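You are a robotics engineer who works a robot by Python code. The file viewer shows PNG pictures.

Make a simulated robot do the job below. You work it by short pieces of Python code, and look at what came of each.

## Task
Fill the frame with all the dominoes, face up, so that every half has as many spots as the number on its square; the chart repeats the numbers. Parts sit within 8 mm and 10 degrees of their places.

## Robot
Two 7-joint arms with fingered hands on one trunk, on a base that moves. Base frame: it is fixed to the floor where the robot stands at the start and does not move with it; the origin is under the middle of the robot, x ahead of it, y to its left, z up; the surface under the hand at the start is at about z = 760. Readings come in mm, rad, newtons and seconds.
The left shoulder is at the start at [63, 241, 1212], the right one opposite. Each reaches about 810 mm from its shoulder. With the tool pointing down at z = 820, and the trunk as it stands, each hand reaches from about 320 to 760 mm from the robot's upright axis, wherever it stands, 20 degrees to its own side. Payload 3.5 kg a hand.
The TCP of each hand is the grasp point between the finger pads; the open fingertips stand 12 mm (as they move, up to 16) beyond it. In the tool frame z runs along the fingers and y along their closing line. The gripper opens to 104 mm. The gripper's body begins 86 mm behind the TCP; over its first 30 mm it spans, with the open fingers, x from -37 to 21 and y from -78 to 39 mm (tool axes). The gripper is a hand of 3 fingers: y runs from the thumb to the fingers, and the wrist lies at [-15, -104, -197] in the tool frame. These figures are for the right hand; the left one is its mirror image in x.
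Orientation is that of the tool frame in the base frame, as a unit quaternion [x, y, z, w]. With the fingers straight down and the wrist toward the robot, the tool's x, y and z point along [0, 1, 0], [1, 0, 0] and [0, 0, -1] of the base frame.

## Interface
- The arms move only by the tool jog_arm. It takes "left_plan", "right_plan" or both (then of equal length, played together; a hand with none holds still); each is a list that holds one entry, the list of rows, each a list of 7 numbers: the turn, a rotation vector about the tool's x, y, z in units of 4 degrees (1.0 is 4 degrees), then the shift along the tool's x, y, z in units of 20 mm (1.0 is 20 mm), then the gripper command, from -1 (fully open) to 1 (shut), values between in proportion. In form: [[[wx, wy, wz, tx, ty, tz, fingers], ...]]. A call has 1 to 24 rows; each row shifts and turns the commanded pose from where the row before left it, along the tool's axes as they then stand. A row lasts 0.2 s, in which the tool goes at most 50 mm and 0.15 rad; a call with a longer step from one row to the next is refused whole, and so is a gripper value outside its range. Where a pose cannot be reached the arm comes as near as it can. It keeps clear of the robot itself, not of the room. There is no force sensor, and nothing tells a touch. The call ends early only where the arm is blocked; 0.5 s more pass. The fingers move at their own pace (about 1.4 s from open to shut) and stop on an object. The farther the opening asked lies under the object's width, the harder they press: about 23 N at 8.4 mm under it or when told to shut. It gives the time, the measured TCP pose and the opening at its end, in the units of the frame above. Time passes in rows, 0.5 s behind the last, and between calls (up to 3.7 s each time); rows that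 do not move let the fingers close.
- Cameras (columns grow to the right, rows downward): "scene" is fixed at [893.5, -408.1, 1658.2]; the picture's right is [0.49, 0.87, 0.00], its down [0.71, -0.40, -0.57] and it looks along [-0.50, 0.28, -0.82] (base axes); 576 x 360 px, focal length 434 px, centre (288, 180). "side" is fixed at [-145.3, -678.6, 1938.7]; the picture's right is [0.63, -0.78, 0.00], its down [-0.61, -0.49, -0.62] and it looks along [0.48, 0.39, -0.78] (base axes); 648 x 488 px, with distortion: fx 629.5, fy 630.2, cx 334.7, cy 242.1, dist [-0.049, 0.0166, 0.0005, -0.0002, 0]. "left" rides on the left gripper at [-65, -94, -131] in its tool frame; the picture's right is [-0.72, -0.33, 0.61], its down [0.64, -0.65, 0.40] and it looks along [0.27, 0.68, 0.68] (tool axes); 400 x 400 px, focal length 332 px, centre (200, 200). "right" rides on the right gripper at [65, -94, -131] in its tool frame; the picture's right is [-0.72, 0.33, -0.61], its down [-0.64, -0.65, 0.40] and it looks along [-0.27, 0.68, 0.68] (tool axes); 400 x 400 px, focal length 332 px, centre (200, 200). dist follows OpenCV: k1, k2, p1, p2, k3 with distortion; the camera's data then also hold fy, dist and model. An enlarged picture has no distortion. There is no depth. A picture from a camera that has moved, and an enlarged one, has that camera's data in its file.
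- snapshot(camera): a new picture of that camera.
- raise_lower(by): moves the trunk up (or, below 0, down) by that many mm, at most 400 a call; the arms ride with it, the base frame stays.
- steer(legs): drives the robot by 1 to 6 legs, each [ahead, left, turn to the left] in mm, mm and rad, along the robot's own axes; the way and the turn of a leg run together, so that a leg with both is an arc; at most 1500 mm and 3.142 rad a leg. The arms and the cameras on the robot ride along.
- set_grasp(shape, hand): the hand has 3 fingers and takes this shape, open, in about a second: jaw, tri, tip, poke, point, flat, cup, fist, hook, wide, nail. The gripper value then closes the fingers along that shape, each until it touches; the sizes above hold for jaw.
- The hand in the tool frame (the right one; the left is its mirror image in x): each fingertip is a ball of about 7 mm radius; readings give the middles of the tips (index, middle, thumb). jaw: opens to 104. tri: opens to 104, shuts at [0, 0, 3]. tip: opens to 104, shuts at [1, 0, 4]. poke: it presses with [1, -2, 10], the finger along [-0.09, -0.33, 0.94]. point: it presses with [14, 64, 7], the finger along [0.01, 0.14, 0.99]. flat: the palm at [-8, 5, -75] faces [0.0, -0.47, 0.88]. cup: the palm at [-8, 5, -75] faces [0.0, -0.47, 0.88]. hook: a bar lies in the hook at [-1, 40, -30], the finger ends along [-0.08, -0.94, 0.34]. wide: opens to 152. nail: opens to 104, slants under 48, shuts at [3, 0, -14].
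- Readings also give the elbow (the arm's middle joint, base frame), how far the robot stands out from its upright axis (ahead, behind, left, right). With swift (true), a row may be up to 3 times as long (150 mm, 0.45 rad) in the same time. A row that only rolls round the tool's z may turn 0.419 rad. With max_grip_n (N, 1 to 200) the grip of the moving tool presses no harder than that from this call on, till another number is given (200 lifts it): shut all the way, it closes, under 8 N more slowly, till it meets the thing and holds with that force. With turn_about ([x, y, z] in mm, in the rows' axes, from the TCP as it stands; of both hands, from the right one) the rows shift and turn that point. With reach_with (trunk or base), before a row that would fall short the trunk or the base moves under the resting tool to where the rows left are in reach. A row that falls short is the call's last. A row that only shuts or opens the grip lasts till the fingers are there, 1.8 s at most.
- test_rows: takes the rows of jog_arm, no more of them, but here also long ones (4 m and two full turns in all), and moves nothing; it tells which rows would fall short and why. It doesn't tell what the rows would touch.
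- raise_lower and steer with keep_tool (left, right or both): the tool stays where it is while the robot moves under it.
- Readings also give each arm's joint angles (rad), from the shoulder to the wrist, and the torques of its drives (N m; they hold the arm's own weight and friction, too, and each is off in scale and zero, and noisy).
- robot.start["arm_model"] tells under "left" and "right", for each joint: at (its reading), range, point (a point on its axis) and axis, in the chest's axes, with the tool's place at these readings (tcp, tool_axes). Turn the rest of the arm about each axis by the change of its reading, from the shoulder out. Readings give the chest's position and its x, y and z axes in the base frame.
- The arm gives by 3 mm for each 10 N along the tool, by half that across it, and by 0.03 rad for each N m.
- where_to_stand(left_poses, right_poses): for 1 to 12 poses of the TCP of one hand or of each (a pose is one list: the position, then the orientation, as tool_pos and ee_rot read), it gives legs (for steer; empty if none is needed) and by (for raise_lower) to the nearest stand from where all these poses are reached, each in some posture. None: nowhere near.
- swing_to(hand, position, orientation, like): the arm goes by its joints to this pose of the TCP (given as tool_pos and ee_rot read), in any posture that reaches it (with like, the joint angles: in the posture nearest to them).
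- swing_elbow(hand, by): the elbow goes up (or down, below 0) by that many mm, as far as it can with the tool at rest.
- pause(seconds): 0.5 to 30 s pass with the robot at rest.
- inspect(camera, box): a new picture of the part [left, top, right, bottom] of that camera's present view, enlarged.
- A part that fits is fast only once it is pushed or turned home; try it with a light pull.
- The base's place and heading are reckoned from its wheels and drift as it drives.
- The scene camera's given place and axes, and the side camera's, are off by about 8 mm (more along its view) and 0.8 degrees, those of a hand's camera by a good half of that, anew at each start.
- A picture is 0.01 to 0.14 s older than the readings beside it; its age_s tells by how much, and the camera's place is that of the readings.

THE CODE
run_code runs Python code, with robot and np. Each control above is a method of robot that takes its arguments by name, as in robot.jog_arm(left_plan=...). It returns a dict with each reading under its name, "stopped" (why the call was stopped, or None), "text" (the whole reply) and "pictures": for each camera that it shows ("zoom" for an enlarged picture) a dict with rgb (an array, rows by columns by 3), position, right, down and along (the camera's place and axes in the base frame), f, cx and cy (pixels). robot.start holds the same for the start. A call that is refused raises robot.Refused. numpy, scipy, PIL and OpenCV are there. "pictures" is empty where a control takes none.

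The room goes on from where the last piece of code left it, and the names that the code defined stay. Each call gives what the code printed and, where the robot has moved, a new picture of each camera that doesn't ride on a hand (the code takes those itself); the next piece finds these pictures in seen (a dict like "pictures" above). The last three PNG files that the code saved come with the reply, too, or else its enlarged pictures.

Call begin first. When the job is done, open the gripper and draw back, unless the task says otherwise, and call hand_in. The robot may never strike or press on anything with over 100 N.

Request:
begin()

```text
The code runs in /workdir/runs/start0.
time: 0.0
left_tool_pos: [559.0, 103.0, 1073.4]
left_ee_rot: [0.707, 0.708, 0.0, 0.0]
left_gripper_width: 103.7
left_shape: jaw
left_fingertips: [[-6.0, 58.3, 3.2], [10.9, 59.3, 4.3], [-0.4, -58.9, 2.2]]
left_joint angles: [1.101, 0.112, -0.527, 1.765, 0.284, -1.99, 0.595]
left_joint torques: [13.76, -0.34, 3.42, 3.0, -0.08, 0.68, 0.05]
left_elbow: [328.0, 260.8, 1063.9]
right_tool_pos: [402.2, -247.8, 984.6]
right_ee_rot: [0.707, 0.707, 0.0, 0.001]
right_gripper_width: 103.4
right_shape: jaw
right_fingertips: [[6.7, 57.9, 2.5], [-11.2, 58.8, 3.5], [-0.1, -59.3, 2.0]]
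right_joint angles: [0.415, 0.517, -0.133, 2.503, 0.473, -2.0, 0.536]
right_joint torques: [4.44, 4.56, 3.32, 2.35, -0.25, 0.39, 0.01]
right_elbow: [166.9, -386.4, 966.0]
trunk travel left (down, up): [-309.0, 445.0]
robot x, y, heading: [-1.5, 0.8, -0.001]
stands out: [634.0, 240.0, 321.0, 454.0]
chest position: [43.0, -1.6, 1215.0]
chest axes: [[0.9927, 0.0, -0.1205], [0.0, 1.0, 0.0], [0.1205, 0.0, 0.9927]]
at 0 s; pictures: scene, side
```

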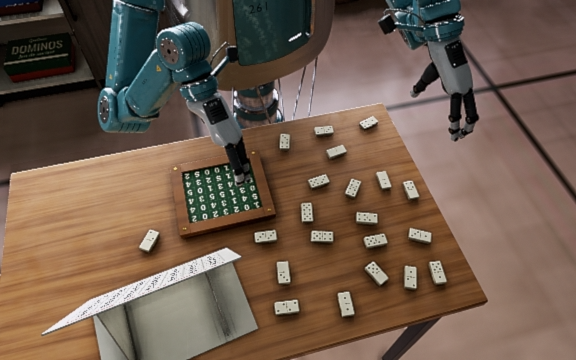

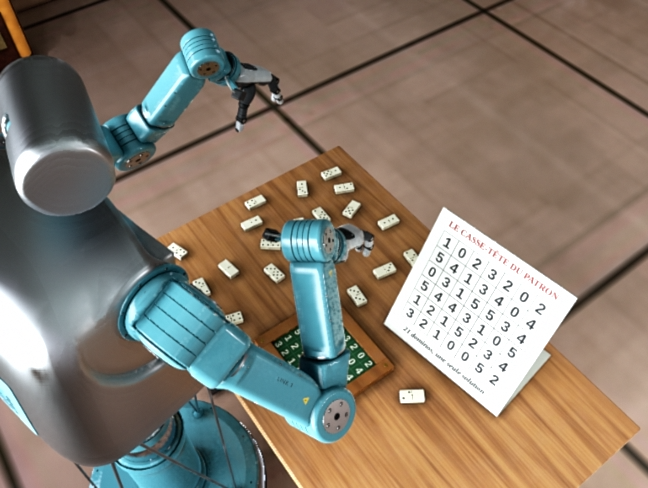

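```python
import numpy as np, cv2
from PIL import Image
print(robot.start.keys())
print(robot.start['arm_model'])
for k,v in robot.start['pictures'].items():
    print(k,{a:b for a,b in v.items() if a!='rgb'})
r=robot.inspect(camera='side',box=[380,200,590,420]); Image.fromarray(r['pictures']['zoom']['rgb']).save('a.png'); print(r['text'])
print({a:(b if a!='rgb' else b.shape) for a,b in r['pictures']['zoom'].items()})
r=robot.inspect(camera='scene',box=[240,100,460,330]); Image.fromarray(r['pictures']['zoom']['rgb']).save('b.png')
r=robot.inspect(camera='scene',box=[130,130,290,260]); Image.fromarray(r['pictures']['zoom']['rgb']).save('c.png')
```

```text
dict_keys(['stopped', 'text', 'time', 'left_tool_pos', 'left_ee_rot', 'left_gripper_width', 'left_shape', 'left_fingertips', 'left_joint angles', 'left_joint torques', 'left_elbow', 'right_tool_pos', 'right_ee_rot', 'right_gripper_width', 'right_shape', 'right_fingertips', 'right_joint angles', 'right_joint torques', 'right_elbow', 'trunk travel left (down, up)', 'robot x, y, heading', 'stands out', 'chest position', 'chest axes', 'pictures', 'arm_model'])
{'left': {'at': [1.102, 0.11188, -0.52709, 1.76383, 0.28484, -1.99055, 0.59516], 'range': [[-1.15192, 2.96706], [-0.40143, 2.56563], [-2.56563, 2.56563], [0.03491, 2.51327], [-2.86234, 2.86234], [-2.00713, 2.00713], [-3.00197, 3.00197]], 'point': [[20.0, 173.5, 0.0], [20.0, 240.5, 0.0], [100.2, 250.6, -40.6], [300.0, 259.8, -114.0], [350.8, 214.6, -49.7], [400.5, 117.7, 105.1], [438.6, 117.7, 65.5]], 'axis': [[0.0, -1.0, 0.0], [0.4519, 0.0, 0.8921], [-0.8865, -0.1116, 0.449], [-0.1413, -0.8588, -0.4924], [-0.2623, 0.5121, -0.8179], [-0.4038, -0.8281, -0.3889], [-0.6935, -0.0002, 0.7205]], 'slides': [False, False, False, False, False, False, False], 'tcp': [527.9, 102.6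, -78.1], 'tool_axes': [[-0.0002, 1.0, 0.0001], [0.9927, 0.0002, 0.1203], [0.1203, 0.0001, -0.9927]]}, 'right': {'at': [0.41591, 0.51609, -0.13265, 2.50245, 0.47281, -1.9998, 0.53599], 'range': [[-1.15192, 2.96706], [-0.40143, 2.56563], [-2.56563, 2.56563], [0.03491, 2.51327], [-2.86234, 2.86234], [-2.00713, 2.00713], [-3.00197, 3.00197]], 'point': [[20.0, -173.5, 0.0], [20.0, -240.5, 0.0], [51.8, -285.2, -72.0], [152.8, -386.1, -230.1], [204.8, -350.5, -160.9], [256.7, -262.5, -1.6], [294.9, -262.5, -41.2]], 'axis': [[0.0, -1.0, 0.0], [-0.9147, 0.0, -0.4041], [0.3514, -0.4935, -0.7956], [-0.0768, -0.8621, 0.5009], [0.2745, 0.4647, 0.8418], [0.3682, -0.8595, 0.3544], [0.6937, 0.0001, -0.7203]], 'slides': [False, False, False, False, False, False, False], 'tcp': [384.2, -247.4, -184.8], 'tool_axes': [[-0.0004, 1.0, -0.0002], [0.9927, 0.0004, 0.1205], [0.1205, -0.0001, -0.9927]]}}
scene {'position': array([ 893.5, -408.1, 1658.2]), 'right': array([0.4922, 0.8705, 0.    ]), 'down': array([ 0.7131, -0.4032, -0.5735]), 'along': array([-0.4992,  0.2823, -0.8192]), 'f': 434.5, 'cx': 288.0, 'cy': 180.0, 'age_s': 0.09}
right {'position': array([ 309.1, -182.7, 1117.9]), 'right': array([ 0.3257, -0.7189,  0.614 ]), 'down': array([-0.6522, -0.6411, -0.4047]), 'along': array([ 0.6845, -0.2687, -0.6777]), 'f': 332.4, 'cx': 200.0, 'cy': 200.0, 'age_s': 0.036}
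left {'position': array([ 463. ,   38.4, 1203.6]), 'right': array([-0.3266, -0.7186, -0.614 ]), 'down': array([-0.6532,  0.6411, -0.4029]), 'along': array([ 0.6831,  0.2694, -0.6788]), 'f': 332.4, 'cx': 200.0, 'cy': 200.0, 'age_s': 0.032}
side {'position': array([-145.3, -678.6, 1938.7]), 'right': array([ 0.6292, -0.7772,  0.    ]), 'down': array([-0.6091, -0.4932, -0.6211]), 'along': array([ 0.4827,  0.3908, -0.7838]), 'f': 629.5, 'cx': 334.7, 'cy': 242.1, 'fy': 630.2, 'dist': array([-0.049 ,  0.0166,  0.0005, -0.0002,  0.    ]), 'model': 'radial', 'age_s': 0.081}
2.20 times; it has an f, cx and cy of its own
{'position': array([-145.3, -678.6, 1938.7]), 'right': array([ 0.6292, -0.7772,  0.    ]), 'down': array([-0.6091, -0.4932, -0.6211]), 'along': array([ 0.4827,  0.3908, -0.7838]), 'f': 1382.1, 'cx': -9.3, 'cy': 93.1, 'age_s': 0.081, 'rgb': (488, 648, 3)}
at 0 s; pictures: a.png, b.png, c.png
```

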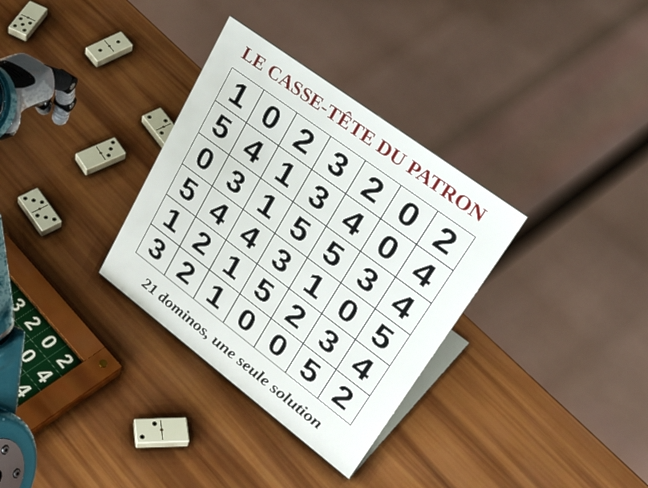

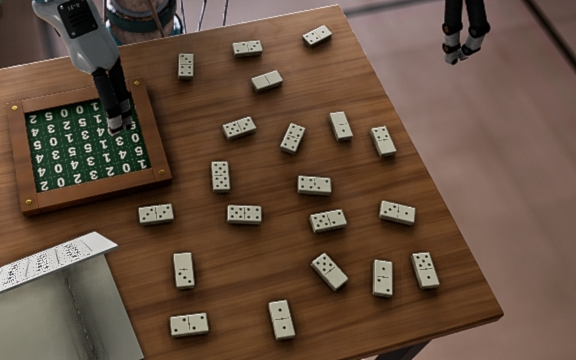

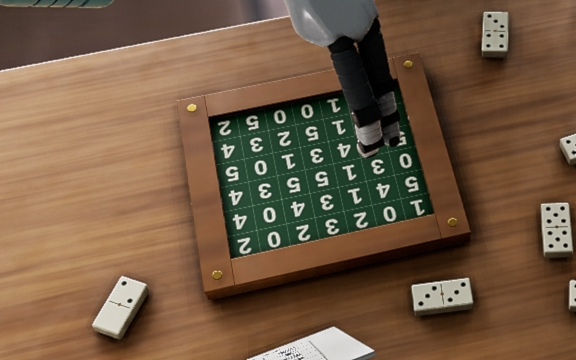

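```python
G=np.array([[1,0,2,3,2,0,2],[5,4,1,3,4,0,4],[0,3,1,5,5,3,4],[5,4,4,3,1,0,5],[1,2,1,5,2,3,4],[3,2,1,0,0,5,2]])
sols=[]
def solve(cov,used,cur):
    free=np.argwhere(~cov)
    if len(free)==0: sols.append(list(cur)); return
    r,c=map(int,free[0])
    for dr,dc in((0,1),(1,0)):
        r2,c2=r+dr,c+dc
        if r2<6 and c2<7 and not cov[r2,c2]:
            k=tuple(sorted((int(G[r,c]),int(G[r2,c2]))))
            if k in used: continue
            cov[r,c]=cov[r2,c2]=True; used.add(k); cur.append(((r,c),(r2,c2),k))
            solve(cov,used,cur)
            cov[r,c]=cov[r2,c2]=False; used.remove(k); cur.pop()
solve(np.zeros((6,7),bool),set(),[])
print(len(sols))
for s in sols[0]: print(s)
L=np.full((6,7),' ')
for i,s in enumerate(sols[0]):
    L[s[0]]=L[s[1]]=chr(97+i)
for r in range(6): print(' '.join(f'{L[r,c]}{G[r,c]}' for c in range(7)))
def proj(p,P):
    P=np.asarray(P,float); d=P-p['position']
    x=d@p['right']/(d@p['along']); y=d@p['down']/(d@p['along'])
    if 'dist' in p:
        k1,k2,p1,p2,k3=p['dist']; r2=x*x+y*y; f=1+k1*r2+k2*r2**2+k3*r2**3
        x,y=x*f+2*p1*x*y+p2*(r2+2*x*x), y*f+p1*(r2+2*y*y)+2*p2*x*y
    return np.stack([p['cx']+p['f']*x,p['cy']+p.get('fy',p['f'])*y],-1)
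def ray(p,uv):
    uv=np.asarray(uv,float)
    return p['along']+((uv[...,0:1]-p['cx'])/p['f'])*p['right']+((uv[...,1:2]-p['cy'])/p.get('fy',p['f']))*p['down']
def back(p,uv,z):
    d=ray(p,uv); t=(z-p['position'][2])/d[...,2:3]
    return p['position']+t*d
def ortho(p,x0,x1,y0,y1,z,s):
    # image: up = +x, left = +y
    xs=x1-(np.arange(int((x1-x0)*s))+.5)/s; ys=y1-(np.arange(int((y1-y0)*s))+.5)/s
    X,Y=np.meshgrid(xs,ys,indexing='ij'); P=np.stack([X,Y,np.full_like(X,z)],-1)
    uv=proj(p,P).astype(np.float32)-0.5
    return cv2.remap(p['rgb'],uv[...,0],uv[...,1],cv2.INTER_CUBIC)
def save(im,n): Image.fromarray(im).save(n)
p=robot.start['pictures']['scene']
save(ortho(p,200,900,-700,300,765,1),'a.png')
im=np.hstack([robot.start['pictures']['left']['rgb'],robot.start['pictures']['right']['rgb']]); save(im,'b.png')
```

```text
1
((0, 0), (1, 0), (1, 5))
((0, 1), (1, 1), (0, 4))
((0, 2), (1, 2), (1, 2))
((0, 3), (1, 3), (3, 3))
((0, 4), (1, 4), (2, 4))
((0, 5), (0, 6), (0, 2))
((1, 5), (2, 5), (0, 3))
((1, 6), (2, 6), (4, 4))
((2, 0), (3, 0), (0, 5))
((2, 1), (3, 1), (3, 4))
((2, 2), (3, 2), (1, 4))
((2, 3), (2, 4), (5, 5))
((3, 3), (4, 3), (3, 5))
((3, 4), (3, 5), (0, 1))
((3, 6), (4, 6), (4, 5))
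((4, 0), (5, 0), (1, 3))
((4, 1), (5, 1), (2, 2))
((4, 2), (5, 2), (1, 1))
((4, 4), (4, 5), (2, 3))
((5, 3), (5, 4), (0, 0))
((5, 5), (5, 6), (2, 5))
a1 b0 c2 d3 e2 f0 f2
a5 b4 c1 d3 e4 g0 h4
i0 j3 k1 l5 l5 g3 h4
i5 j4 k4 m3 n1 n0 o5
p1 q2 r1 m5 s2 s3 o4
p3 q2 r1 t0 t0 u5 u2
at 0 s; pictures: a.png, b.png
```

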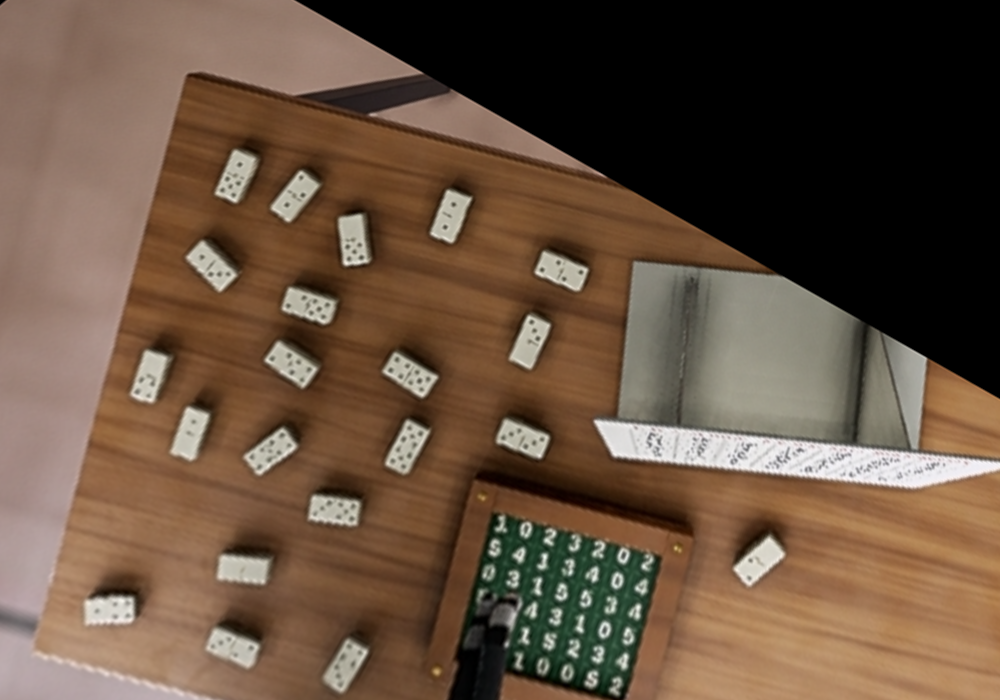

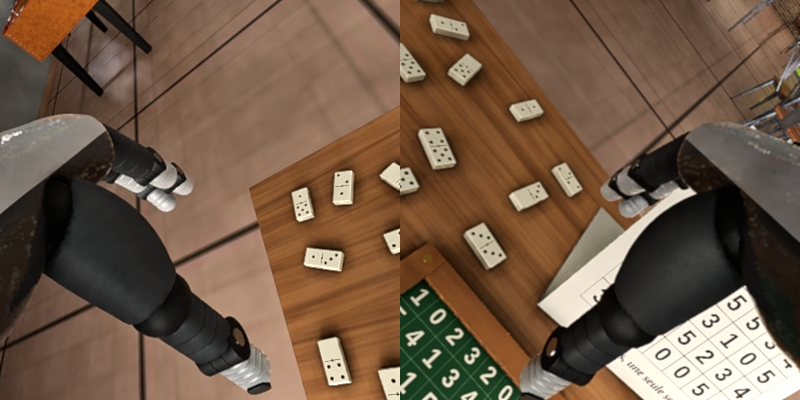

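```python
def zoom(cam,box):
    r=robot.inspect(camera=cam,box=[float(b) for b in box]); return r['pictures']['zoom']
z1=zoom('scene',[170,180,266,240]); save(z1['rgb'],'a.png')
z2=zoom('scene',[245,195,341,255]); save(z2['rgb'],'b.png')
z3=zoom('side',[335,335,443,416]); save(z3['rgb'],'c.png')
for z in (z1,z2,z3): print(z['f'],z['cx'],z['cy'])
```

```text
2607.0 708.0 0.0
2607.0 258.0 -90.0
3760.4 -2.1 -554.7
at 0 s; pictures: a.png, b.png, c.png
```

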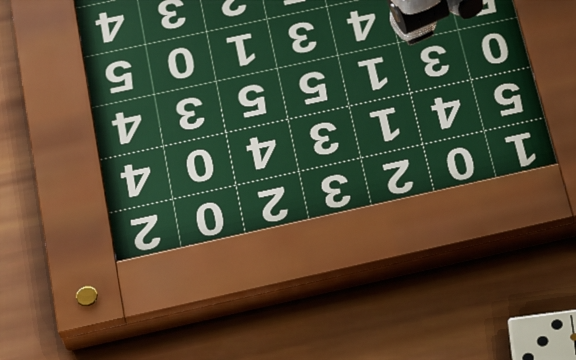

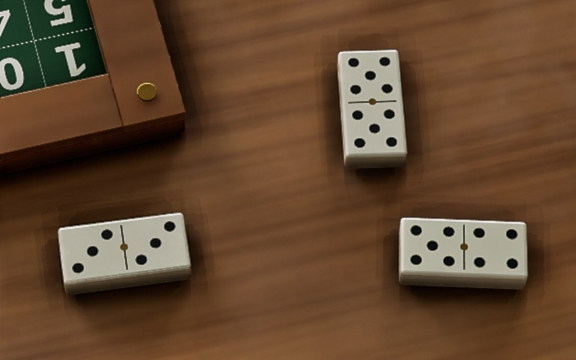

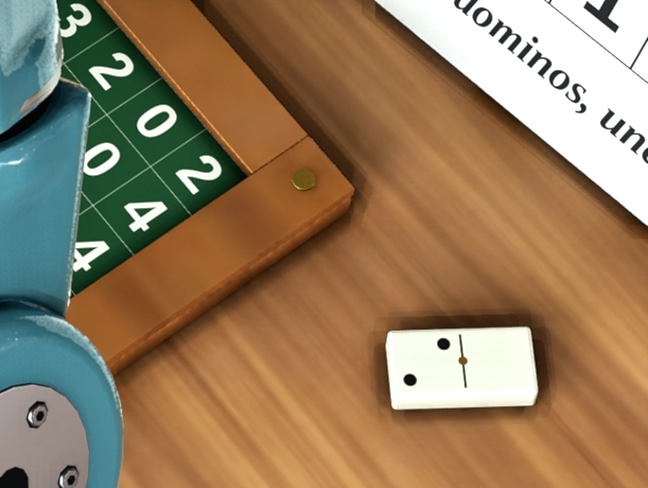

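```python
import time
from scipy.spatial.transform import Rotation as Rot
S={'last':robot.start}
GR={'left':-1.0,'right':-1.0}
def upd(r):
    if 'right_tool_pos' in r: S['last']=r
    return r
def pose(h,r=None):
    r=r or S['last']; return np.array(r[h+'_tool_pos'],float),Rot.from_quat(r[h+'_ee_rot']).as_matrix()
R0=np.array([[0,1,0],[1,0,0],[0,0,-1.]])
def Rz(d): return Rot.from_euler('z',d,degrees=True).as_matrix()
def Rdown(yaw): return Rz(yaw)@R0   # yaw: direction of tool y (thumb->fingers) in base
def rows_between(p0,Ra,p1,Rb,g,step=40,astep=0.12,n=None):
    rv=Rot.from_matrix(Ra.T@Rb).as_rotvec()
    if n is None: n=int(max(1,np.ceil(np.linalg.norm(p1-p0)/step),np.ceil(np.linalg.norm(rv)/astep)))
    rows=[];Rc=Ra.copy();dR=Rot.from_rotvec(rv/n).as_matrix()
    for i in range(n):
        t=Rc.T@((p1-p0)/n)
        rows.append([*(np.degrees(rv/n)/4),*(t/20),g]); Rc=Rc@dR
    return [[float(x) for x in r] for r in rows]
p0,Ra=pose('right')
rows=rows_between(p0,Ra,np.array([400,-480,1060.]),R0,-1)
print(robot.test_rows(right_plan=[rows])['text'])
r=upd(robot.jog_arm(right_plan=[rows])); print(r['text']); print(r['right_ee_rot'],r['right_tool_pos'],r['pictures'].keys())
```

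```text
every row is in reach
right fingertips at the last pose, as now bent (base frame): [[459.0, -474.0, 1057.0], [460.0, -491.0, 1056.0], [342.0, -480.0, 1058.0]]
time: 1.9
left_tool_pos: [559.0, 103.2, 1073.4]
left_ee_rot: [0.707, 0.708, 0.0, 0.0]
left_gripper_width: 103.7
left_shape: jaw
left_fingertips: [[-6.0, 58.3, 3.2], [10.9, 59.3, 4.3], [-0.4, -58.9, 2.2]]
left_joint angles: [1.101, 0.112, -0.527, 1.765, 0.284, -1.99, 0.595]
left_joint torques: [14.75, -0.84, 3.47, 2.68, -0.12, 0.73, 0.03]
left_elbow: [328.0, 260.8, 1063.9]
right_tool_pos: [401.6, -481.1, 1059.8]
right_ee_rot: [0.707, 0.708, 0.0, 0.0]
right_gripper_width: 103.4
right_shape: jaw
right_fingertips: [[6.7, 57.9, 2.5], [-11.2, 58.8, 3.5], [-0.1, -59.3, 2.0]]
right_joint angles: [0.14, 1.028, 0.616, 2.051, 1.15, -1.695, 0.133]
right_joint torques: [3.17, 13.11, 5.15, 1.95, -0.09, 0.42, 0.02]
right_elbow: [87.3, -505.0, 1069.9]
right joints allow a turn about the tool's z of: [1.047, -1.745]
trunk travel left (down, up): [-309.0, 445.0]
robot x, y, heading: [-1.5, 0.8, -0.001]
stands out: [634.0, 240.0, 321.0, 578.0]
chest position: [42.9, -1.4, 1215.1]
chest axes: [[0.9927, 0.0, -0.1204], [0.0, 1.0, -0.0001], [0.1204, 0.0001, 0.9927]]
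[0.707, 0.708, 0.0, 0.0] [401.6, -481.1, 1059.8] dict_keys([])
at 2 s; pictures: scene, side
```

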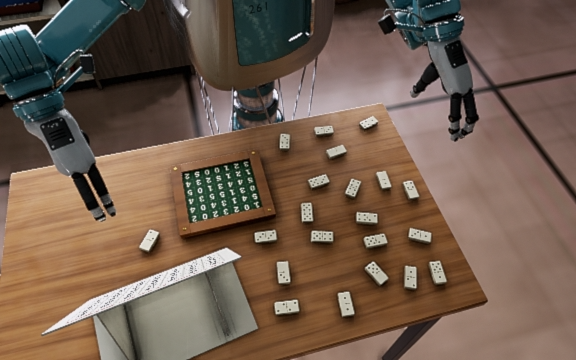

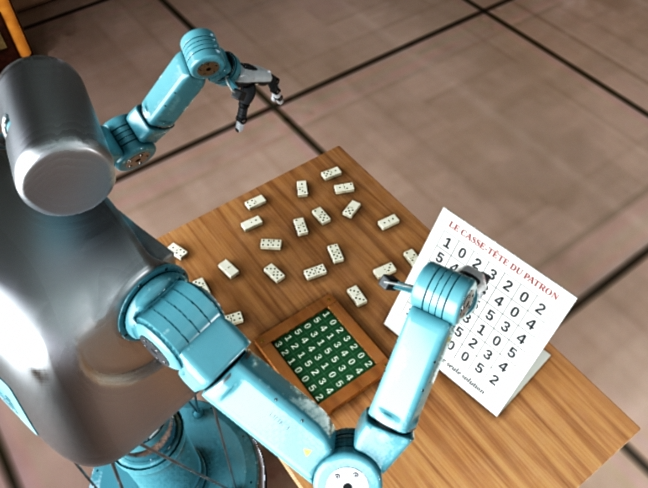

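```python
import pickle
def mosaic_pics(cam,box,tw,th):
    out=[]
    xs=np.arange(box[0],box[2]-8,tw-8); ys=np.arange(box[1],box[3]-8,th-8)
    W,H=(576,360) if cam=='scene' else (648,488)
    for y in ys:
        for x in xs:
            x=min(x,W-tw);y=min(y,H-th)
            out.append(zoom(cam,[x,y,x+tw,y+th]))
    return out
def ortho_m(pics,x0,x1,y0,y1,z,s,cal=None):
    xs=x1-(np.arange(int((x1-x0)*s))+.5)/s; ys=y1-(np.arange(int((y1-y0)*s))+.5)/s
    X,Y=np.meshgrid(xs,ys,indexing='ij'); P=np.stack([X,Y,np.full_like(X,z)],-1)
    out=np.zeros(X.shape+(3,),np.uint8); best=np.zeros(X.shape)
    for p in pics:
        if cal: p=cal(p)
        uv=proj(p,P).astype(np.float32); H,W=p['rgb'].shape[:2]
        m=np.minimum(np.minimum(uv[...,0],W-uv[...,0]),np.minimum(uv[...,1],H-uv[...,1]))
        im=cv2.remap(p['rgb'],uv[...,0]-.5,uv[...,1]-.5,cv2.INTER_LINEAR)
        k=m>best; out[k]=im[k]; best[k]=m[k]
    return out
t=time.time()
MS=mosaic_pics('scene',[130,108,456,328],96,60)
MD=mosaic_pics('side',[160,160,435,425],108,81)
print(len(MS),len(MD),time.time()-t)
save(ortho_m(MS,180,800,-520,250,770,1.8),'a.png')
save(ortho_m(MD,180,800,-520,250,770,1.8),'b.png')
```

```text
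20 12 34.795432567596436
at 2 s; pictures: a.png, b.png
```

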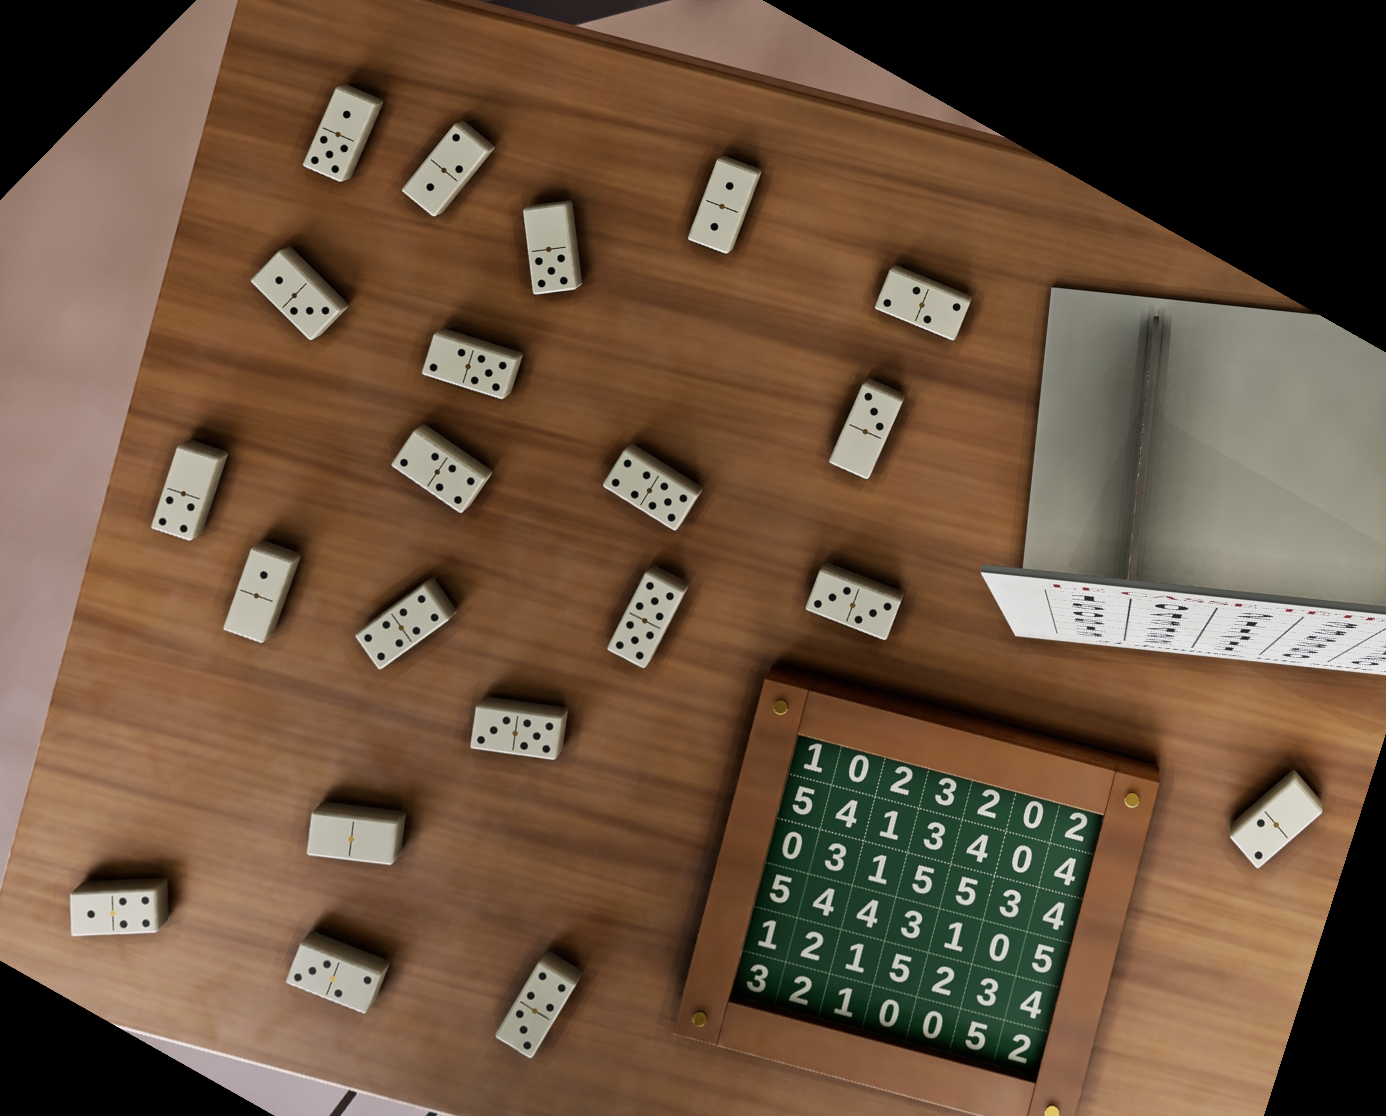

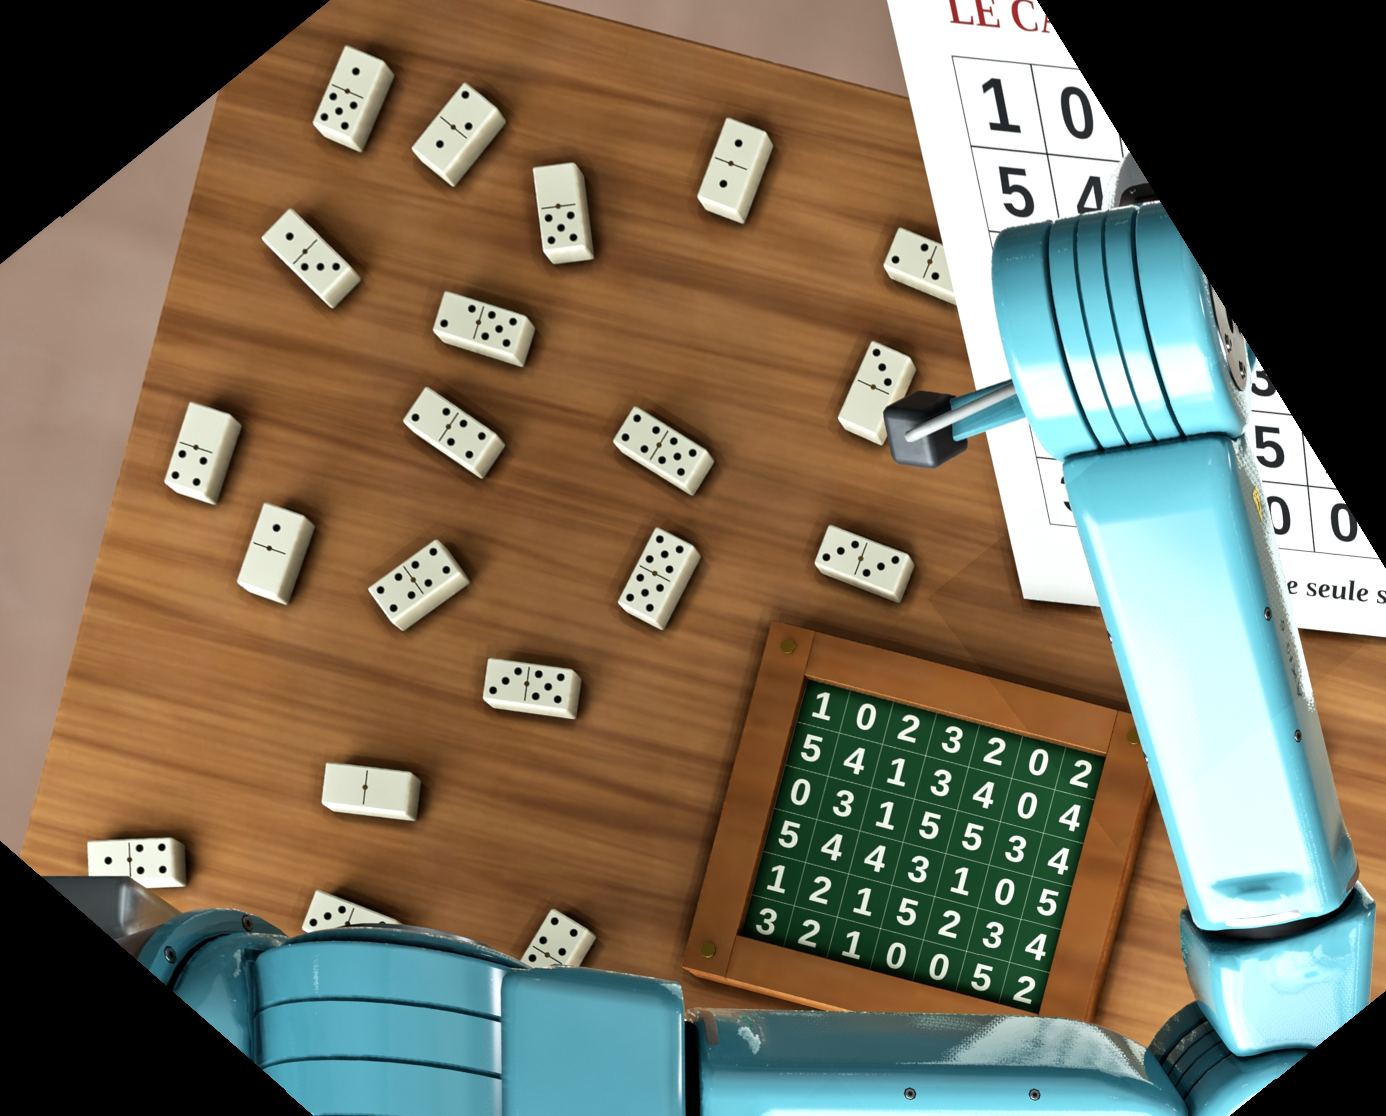

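```python
raw={(1,5):((338,134),(329,154)),(1,2):((444,170),(457,153)),(0,5):((548,249),(551,270)),(1,1):((722,206),(729,186)),(2,2):((922,305),(942,313)),
(1,3):((294,295),(310,311)),(2,5):((468,366),(488,373)),(0,3):((865,431),(874,411)),(0,4):((183,493),(176,514)),(2,4):((437,472),(455,484)),
(4,5):((650,490),(668,502)),(0,1):((256,595),(263,575)),(4,4):((401,627),(419,614)),(5,5):((645,620),(654,601)),(3,3):((853,605),(873,612)),
(3,5):((515,733),(536,736)),(0,0):((351,839),(372,841)),(1,4):((113,913),(134,912)),(2,3):((333,979),(312,971)),(3,4):((535,1011),(546,992)),(0,2):((1276,825),(1259,839))}
px2=lambda q:np.array([800-q[1]/1.8,250-q[0]/1.8])
D={}
for k,(c,h) in raw.items():
    c=px2(c);d=px2(h)-c; D[k]=np.array([c[0],c[1],np.degrees(np.arctan2(d[1],d[0]))])
PAT={0:[],1:[(0,0)],2:[(1,1),(-1,-1)],3:[(1,1),(0,0),(-1,-1)],4:[(1,1),(1,-1),(-1,1),(-1,-1)],5:[(1,1),(1,-1),(-1,1),(-1,-1),(0,0)]}
def pips(k,a=12.0,b=6.4):
    o=[(-a+b*i,b*j,0) for i,j in PAT[k[0]]]+[(a+b*i,b*j,0) for i,j in PAT[k[1]]]
    return np.array(o,float).reshape(-1,3)
def Tof(d,z): return np.array([d[0],d[1],z]),Rz(d[2])
def patch(p,c,R,s=8,hu=34,hv=22):
    us=(np.arange(2*hu*s)+.5)/s-hu; vs=hv-(np.arange(2*hv*s)+.5)/s
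    U,V=np.meshgrid(us,vs); P=c+U[...,None]*R[:,0]+V[...,None]*R[:,1]
    uv=proj(p,P).astype(np.float32)-.5
    return cv2.remap(p['rgb'],uv[...,0],uv[...,1],cv2.INTER_CUBIC,borderValue=(255,0,255))
def bestpic(pics,P):
    b=None
    for p in pics:
        uv=proj(p,P);H,W=p['rgb'].shape[:2]; m=min(uv[0],W-uv[0],uv[1],H-uv[1])
        if b is None or m>b[0]: b=(m,p)
    return b[1]
ims=[]
for k in D:
    c,R=Tof(D[k],770); ims.append(patch(bestpic(MS,c),c,R,s=5))
def tile(ims,n):
    ims=list(ims)
    while len(ims)%n: ims.append(np.zeros_like(ims[0]))
    return np.vstack([np.hstack(ims[i:i+n]) for i in range(0,len(ims),n)])
save(tile(ims,4),'a.png')
for k in D: print(k,D[k].round(1))
# kinematics
AM=robot.start['arm_model']
def fk(h,q):
    m=AM[h]; R=np.eye(3); t=np.zeros(3); pts=[];axs=[]
    for i in range(7):
        a=np.array(m['axis'][i]); a/=np.linalg.norm(a); p=np.array(m['point'][i])
        pts.append(R@p+t); axs.append(R@a)
        Ri=Rot.from_rotvec(a*(q[i]-m['at'][i])).as_matrix()
        t=R@(p-Ri@p)+t; R=R@Ri
    return R@np.array(m['tcp'])+t, R@np.array(m['tool_axes']).T, np.array(pts),np.array(axs)
r=S['last']; Cp=np.array(r['chest position']); CR=np.array(r['chest axes']).T
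p,R,_,_=fk('right',r['right_joint angles']); print(CR@p+Cp,(CR@R).round(3), r['right_tool_pos'])
```

```text
(1, 5) [725.6  62.2 155.8]
(1, 2) [705.6   3.3 -37.4]
(0, 5) [ 661.7  -54.4 -171.9]
(1, 1) [ 685.6 -151.1  -19.3]
(2, 2) [ 630.6 -262.2 -111.8]
(1, 3) [ 636.1   86.7 -135. ]
(2, 5) [ 596.7  -10.  -109.3]
(0, 3) [ 560.6 -230.6  -24.2]
(0, 4) [526.1 148.3 161.6]
(2, 4) [ 537.8    7.2 -123.7]
(4, 5) [ 527.8 -111.1 -123.7]
(0, 1) [469.4 107.8 -19.3]
(4, 4) [451.7  27.2 -54.2]
(5, 5) [ 455.6 -108.3  -25.3]
(3, 3) [ 463.9 -223.9 -109.3]
(3, 5) [392.8 -36.1 -98.1]
(0, 0) [333.9  55.  -95.4]
(1, 4) [292.8 187.2 -87.3]
(2, 3) [256.1  65.   69.1]
(3, 4) [238.3 -47.2 -30.1]
(0, 2) [ 341.7 -458.9  129.5]
[ 402.18761674 -482.56829819 1060.59945917] [[-0.001  1.     0.   ]
 [ 1.     0.001  0.002]
 [ 0.002  0.    -1.   ]] [401.6, -481.1, 1059.8]
at 2 s; pictures: a.png
```

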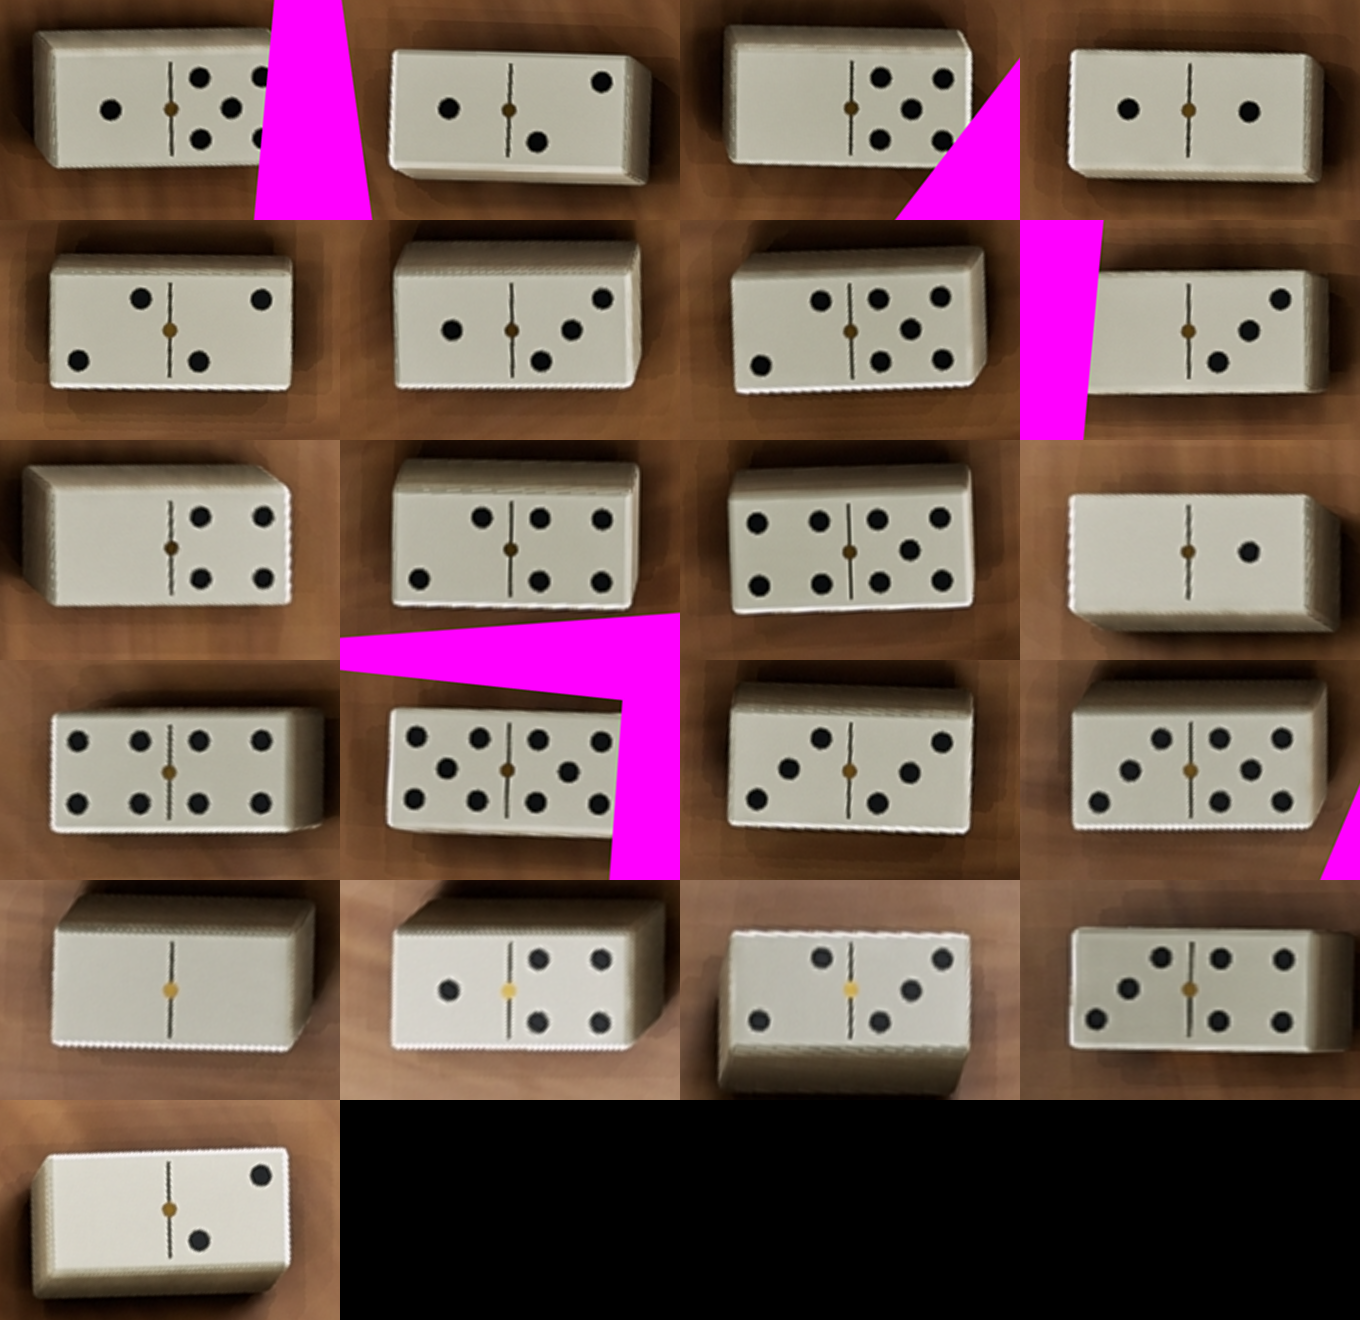

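```python
def brief(r,h='right'):
    return f"t={r['time']} stopped={r['stopped']} {h}: pos={r[h+'_tool_pos']} rot={r[h+'_ee_rot']} w={r[h+'_gripper_width']} q={r[h+'_joint angles']} chest={r['chest position']}"
CH=[]
r=S['last']; CH.append((0,r['chest position'],r['chest axes']))
for by in (100,100):
    r=upd(robot.raise_lower(by=by)); print(brief(r), r['chest axes'], r['trunk travel left (down, up)'])
```

```text
t=3.8 stopped=None right: pos=[401.3, -479.6, 1160.8] rot=[0.707, 0.707, -0.001, 0.0] w=103.4 q=[0.14, 1.075, 0.501, 1.997, 1.145, -1.635, 0.155] chest=[21.6, -1.5, 1313.8] [[0.9983, 0.0, -0.0578], [0.0, 1.0, 0.0], [0.0578, 0.0, 0.9983]] [-409.0, 345.0]
t=5.6 stopped=None right: pos=[402.2, -479.7, 1258.0] rot=[0.707, 0.707, 0.0, 0.001] w=103.4 q=[0.148, 1.117, 0.421, 1.955, 1.155, -1.59, 0.171] chest=[8.4, -0.5, 1411.8] [[0.9998, 0.0, -0.0215], [0.0, 1.0, 0.0001], [0.0215, -0.0001, 0.9998]] [-509.0, 245.0]
at 6 s; pictures: scene, side
```

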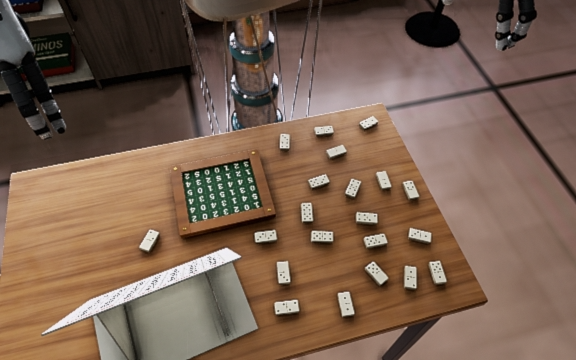

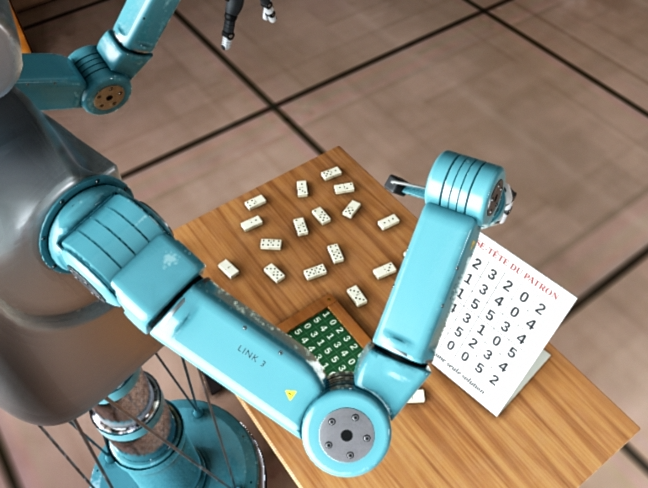

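```python
def chest_at(z):
    zs=[1015,1115,1215,1313.8,1411.8]; xs=[115,74,43,21.6,8.4]; ps=[.32,.21,.1207,.0578,.0215]
    x=np.interp(z,zs,xs); a=np.interp(z,zs,ps)
    return np.array([x,-1,z]),Rot.from_euler('y',a).as_matrix()
def rv(a,t):
    K=np.array([[0,-a[2],a[1]],[a[2],0,-a[0]],[-a[1],a[0],0]]); return np.eye(3)+np.sin(t)*K+(1-np.cos(t))*K@K
AMn={h:dict(ax=[np.array(a)/np.linalg.norm(a) for a in AM[h]['axis']],pt=np.array(AM[h]['point']),at=np.array(AM[h]['at']),rg=np.array(AM[h]['range']),tcp=np.array(AM[h]['tcp']),ta=Rot.from_matrix(np.array(AM[h]['tool_axes']).T).as_matrix()) for h in AM}
def fk(h,q):
    m=AMn[h]; R=np.eye(3); t=np.zeros(3); pts=[];axs=[]
    for i in range(7):
        a=m['ax'][i]; p=m['pt'][i]
        pts.append(R@p+t); axs.append(R@a)
        Ri=rv(a,q[i]-m['at'][i]); t=R@(p-Ri@p)+t; R=R@Ri
    return R@m['tcp']+t, R@m['ta'], np.array(pts),np.array(axs)
def ik(h,P,R,chest,q0,it=40,marg=0.05):
    Cp,CR=chest; Pt=CR.T@(P-Cp); Rt=CR.T@R; q=np.array(q0,float); lo=AMn[h]['rg'][:,0]+marg; hi=AMn[h]['rg'][:,1]-marg
    for i in range(it):
        p,Rc,pts,axs=fk(h,q)
        e=np.r_[(Pt-p)/200,cv2.Rodrigues(Rt@Rc.T)[0].ravel()]
        if np.linalg.norm(e)<2e-3: return q,True
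        J=np.vstack([np.cross(axs,p-pts).T/200,axs.T]); w=np.ones(7)
        for _ in range(3):
            Jw=J*w; dq=Jw.T@np.linalg.solve(Jw@Jw.T+1e-3*np.eye(6),e)
            bad=((q+dq>hi)&(q>=hi-1e-6))|((q+dq<lo)&(q<=lo+1e-6))
            if not bad.any(): break
            w[bad]=0
        dq*=min(1,0.4/max(1e-9,np.abs(dq).max())); q=np.clip(q+dq,lo,hi)
    return q,False
def yawrange(h,P,chest,y0=None):
    q0=AMn['right']['at']*0+np.array([0.4,0.6,0,1.8,0.4,-1.2,0.4])
    for ys in ([0,30,-30,60,-60] if y0 is None else [y0]):
        q,ok=ik(h,P,Rdown(ys),chest,q0,it=80)
        if ok: break
    if not ok: return None
    out=[]
    for sg in(-1,1):
        qq=q.copy(); y=ys
        while abs(y)<270:
            q2,ok=ik(h,P,Rdown(y+sg*10),chest,qq,it=20)
            if not ok: break
            qq=q2;y+=sg*10
        out.append(y)
    return out
t=time.time()
for cz in (1115,1215,1314,1412):
    ch=chest_at(cz); print('chest',cz)
    for P in [(240,-330),(270,-170),(390,-200),(350,-350),(450,-110),(560,-230),(630,-260),(685,-150),(450,30),(330,55),(600,0),(290,187)]:
        print('  ',P,yawrange('right',np.array([*P,775.]),ch),yawrange('right',np.array([*P,830.]),ch))
print(time.time()-t)
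```

```text
chest 1115
   (240, -330) [60, 220] None
   (270, -170) None None
   (390, -200) [30, 260] [50, 260]
   (350, -350) [10, 240] [30, 230]
   (450, -110) [-60, 240] [-40, 240]
   (560, -230) [-100, 150] [-80, 180]
   (630, -260) [-110, 90] [-110, 90]
   (685, -150) [-60, 60] [-70, 70]
   (450, 30) [-30, 210] [-10, 230]
   (330, 55) [-20, 250] [0, 260]
   (600, 0) [-60, 100] [-70, 110]
   (290, 187) [20, 150] [30, 160]
chest 1215
   (240, -330) [-120, 90] [30, 200]
   (270, -170) [-100, 270] [60, 270]
   (390, -200) [-100, 240] [-80, 240]
   (350, -350) [-140, 230] [-120, 230]
   (450, -110) [-90, 210] [-70, 220]
   (560, -230) [-110, 90] [-120, 110]
   (630, -260) [-70, 50] [-80, 60]
   (685, -150) [-20, 20] [-40, 40]
   (450, 30) [-70, 140] [-50, 160]
   (330, 55) [-50, 210] [-30, 240]
   (600, 0) [-30, 60] [-40, 80]
   (290, 187) [10, 140] [10, 150]
chest 1314
   (240, -330) [-180, 270] [-140, 270]
   (270, -170) [-130, 270] [-110, 270]
   (390, -200) [-170, 200] [-120, 220]
   (350, -350) [-220, 190] [-230, 210]
   (450, -110) [-90, 110] [-120, 140]
   (560, -230) [-60, 50] [-80, 70]
   (630, -260) None [-40, 20]
   (685, -150) None None
   (450, 30) [-40, 100] [-50, 110]
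   (330, 55) [-50, 150] [-70, 180]
   (600, 0) None [0, 30]
   (290, 187) [20, 110] [10, 130]
chest 1412
   (240, -330) [-240, 270] [-270, 270]
   (270, -170) [-160, 270] [-170, 270]
   (390, -200) [-90, 90] [-130, 120]
   (350, -350) [-130, 80] [-180, 130]
   (450, -110) [-40, 50] [-70, 90]
   (560, -230) None [-30, 10]
   (630, -260) None None
   (685, -150) None None
   (450, 30) None [-20, 70]
   (330, 55) [-10, 90] [-40, 120]
   (600, 0) None None
   (290, 187) None [30, 90]
8.780210018157959
at 6 s; pictures: none, as the robot has not moved
```

```python
def undist_ray(p,uv):
    uv=np.asarray(uv,float); x=(uv[0]-p['cx'])/p['f']; y=(uv[1]-p['cy'])/p.get('fy',p['f'])
    if 'dist' in p:
        k1,k2=p['dist'][:2]; x0,y0=x,y
        for _ in range(5):
            r2=x*x+y*y; f=1+k1*r2+k2*r2*r2; x,y=x0/f,y0/f
    d=p['along']+x*p['right']+y*p['down']; return d/np.linalg.norm(d)
def tri(obs):
    A=np.zeros((3,3));b=np.zeros(3)
    for p,uv in obs:
        d=undist_ray(p,uv); M=np.eye(3)-np.outer(d,d); A+=M; b+=M@p['position']
    X=np.linalg.solve(A,b); return X
sc=robot.start['pictures']['scene']; sd=robot.start['pictures']['side']
print(tri([(sc,(241,257)),(sd,(443,208))]),tri([(sc,(42,334)),(sd,(577,298))]),tri([(sc,(226,248)),(sd,(385,324))]))
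def jog(h,rows,**kw):
    r=None
    for i in range(0,len(rows),24):
        r=upd(robot.jog_arm(**{h+'_plan':[rows[i:i+24]]},**kw))
        if r['stopped']: print('STOPPED',r['stopped']); break
    return r
def goto(h,P,R,g=None,step=40,astep=0.12,**kw):
    if g is None: g=GR[h]
    GR[h]=g
    p0,Ra=pose(h)
    return jog(h,rows_between(p0,Ra,np.array(P,float),R,g,step,astep),**kw)
r=upd(robot.raise_lower(by=-130)); print(brief(r))
r=goto('right',[330,-250,1050],R0); print(brief(r))
r=goto('right',[330,-250,900],R0); print(brief(r))
r=jog('right',[[0,0,0,0,0,0,-1]]); print(brief(r))
r=jog('right',[[0,0,0,0,0,0,-1]]); print(brief(r))
r=goto('right',[330,-250,900],R0); print(brief(r))
r=goto('right',[330,-250,900],R0); print(brief(r))
r=robot.snapshot(camera='right'); print(r.keys()); save(r['pictures']['right']['rgb'],'a.png'); print({a:b for a,b in r['pictures']['right'].items() if a!='rgb'})
```

```text
[ 606.35035237 -332.99035857 1035.23248444] [ 575.24503942 -626.46218643 1037.14104463] [ 457.38727527 -322.12886764  789.58601331]
t=7.8 stopped=None right: pos=[400.8, -479.0, 1130.1] rot=[0.707, 0.707, 0.0, 0.001] w=103.4 q=[0.103, 1.086, 0.539, 2.014, 1.161, -1.621, 0.164] chest=[25.6, 1.1, 1286.0]
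t=9.4 stopped=None right: pos=[357.5, -334.5, 1081.6] rot=[0.708, 0.707, -0.001, -0.002] w=103.4 q=[0.065, 0.984, 0.272, 2.512, 0.939, -1.686, 0.634] chest=[25.9, 1.1, 1285.9]
t=10.0 stopped=None right: pos=[359.3, -330.6, 1070.9] rot=[0.708, 0.706, -0.002, -0.004] w=103.4 q=[0.051, 0.974, 0.239, 2.512, 0.902, -1.67, 0.637] chest=[26.0, 1.0, 1285.9]
t=10.3 stopped=None right: pos=[359.3, -330.5, 1071.0] rot=[0.708, 0.706, -0.001, -0.004] w=103.4 q=[0.051, 0.974, 0.241, 2.512, 0.902, -1.67, 0.637] chest=[26.0, 1.0, 1285.9]
t=10.6 stopped=None right: pos=[359.3, -330.5, 1071.0] rot=[0.708, 0.706, -0.001, -0.004] w=103.4 q=[0.051, 0.972, 0.241, 2.512, 0.902, -1.67, 0.637] chest=[26.0, 1.0, 1285.9]
t=11.3 stopped=None right: pos=[358.2, -329.4, 1061.6] rot=[0.705, 0.709, -0.001, -0.006] w=103.4 q=[0.03, 0.96, 0.225, 2.508, 0.878, -1.649, 0.627] chest=[26.1, 0.9, 1285.9]
t=11.8 stopped=None right: pos=[358.6, -323.6, 1051.0] rot=[0.705, 0.709, -0.002, -0.006] w=103.4 q=[0.012, 0.944, 0.19, 2.51, 0.829, -1.628, 0.632] chest=[26.0, 1.1, 1285.9]
dict_keys(['stopped', 'text', 'taken', 'pictures'])
{'position': array([ 266.2, -259.4, 1184.2]), 'right': array([ 0.3381, -0.7217,  0.6041]), 'down': array([-0.6551, -0.6413, -0.3994]), 'along': array([ 0.6757, -0.2607, -0.6895]), 'f': 332.4, 'cx': 200.0, 'cy': 200.0, 'age_s': 0.025}
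at 12 s; pictures: scene, side, a.png
```

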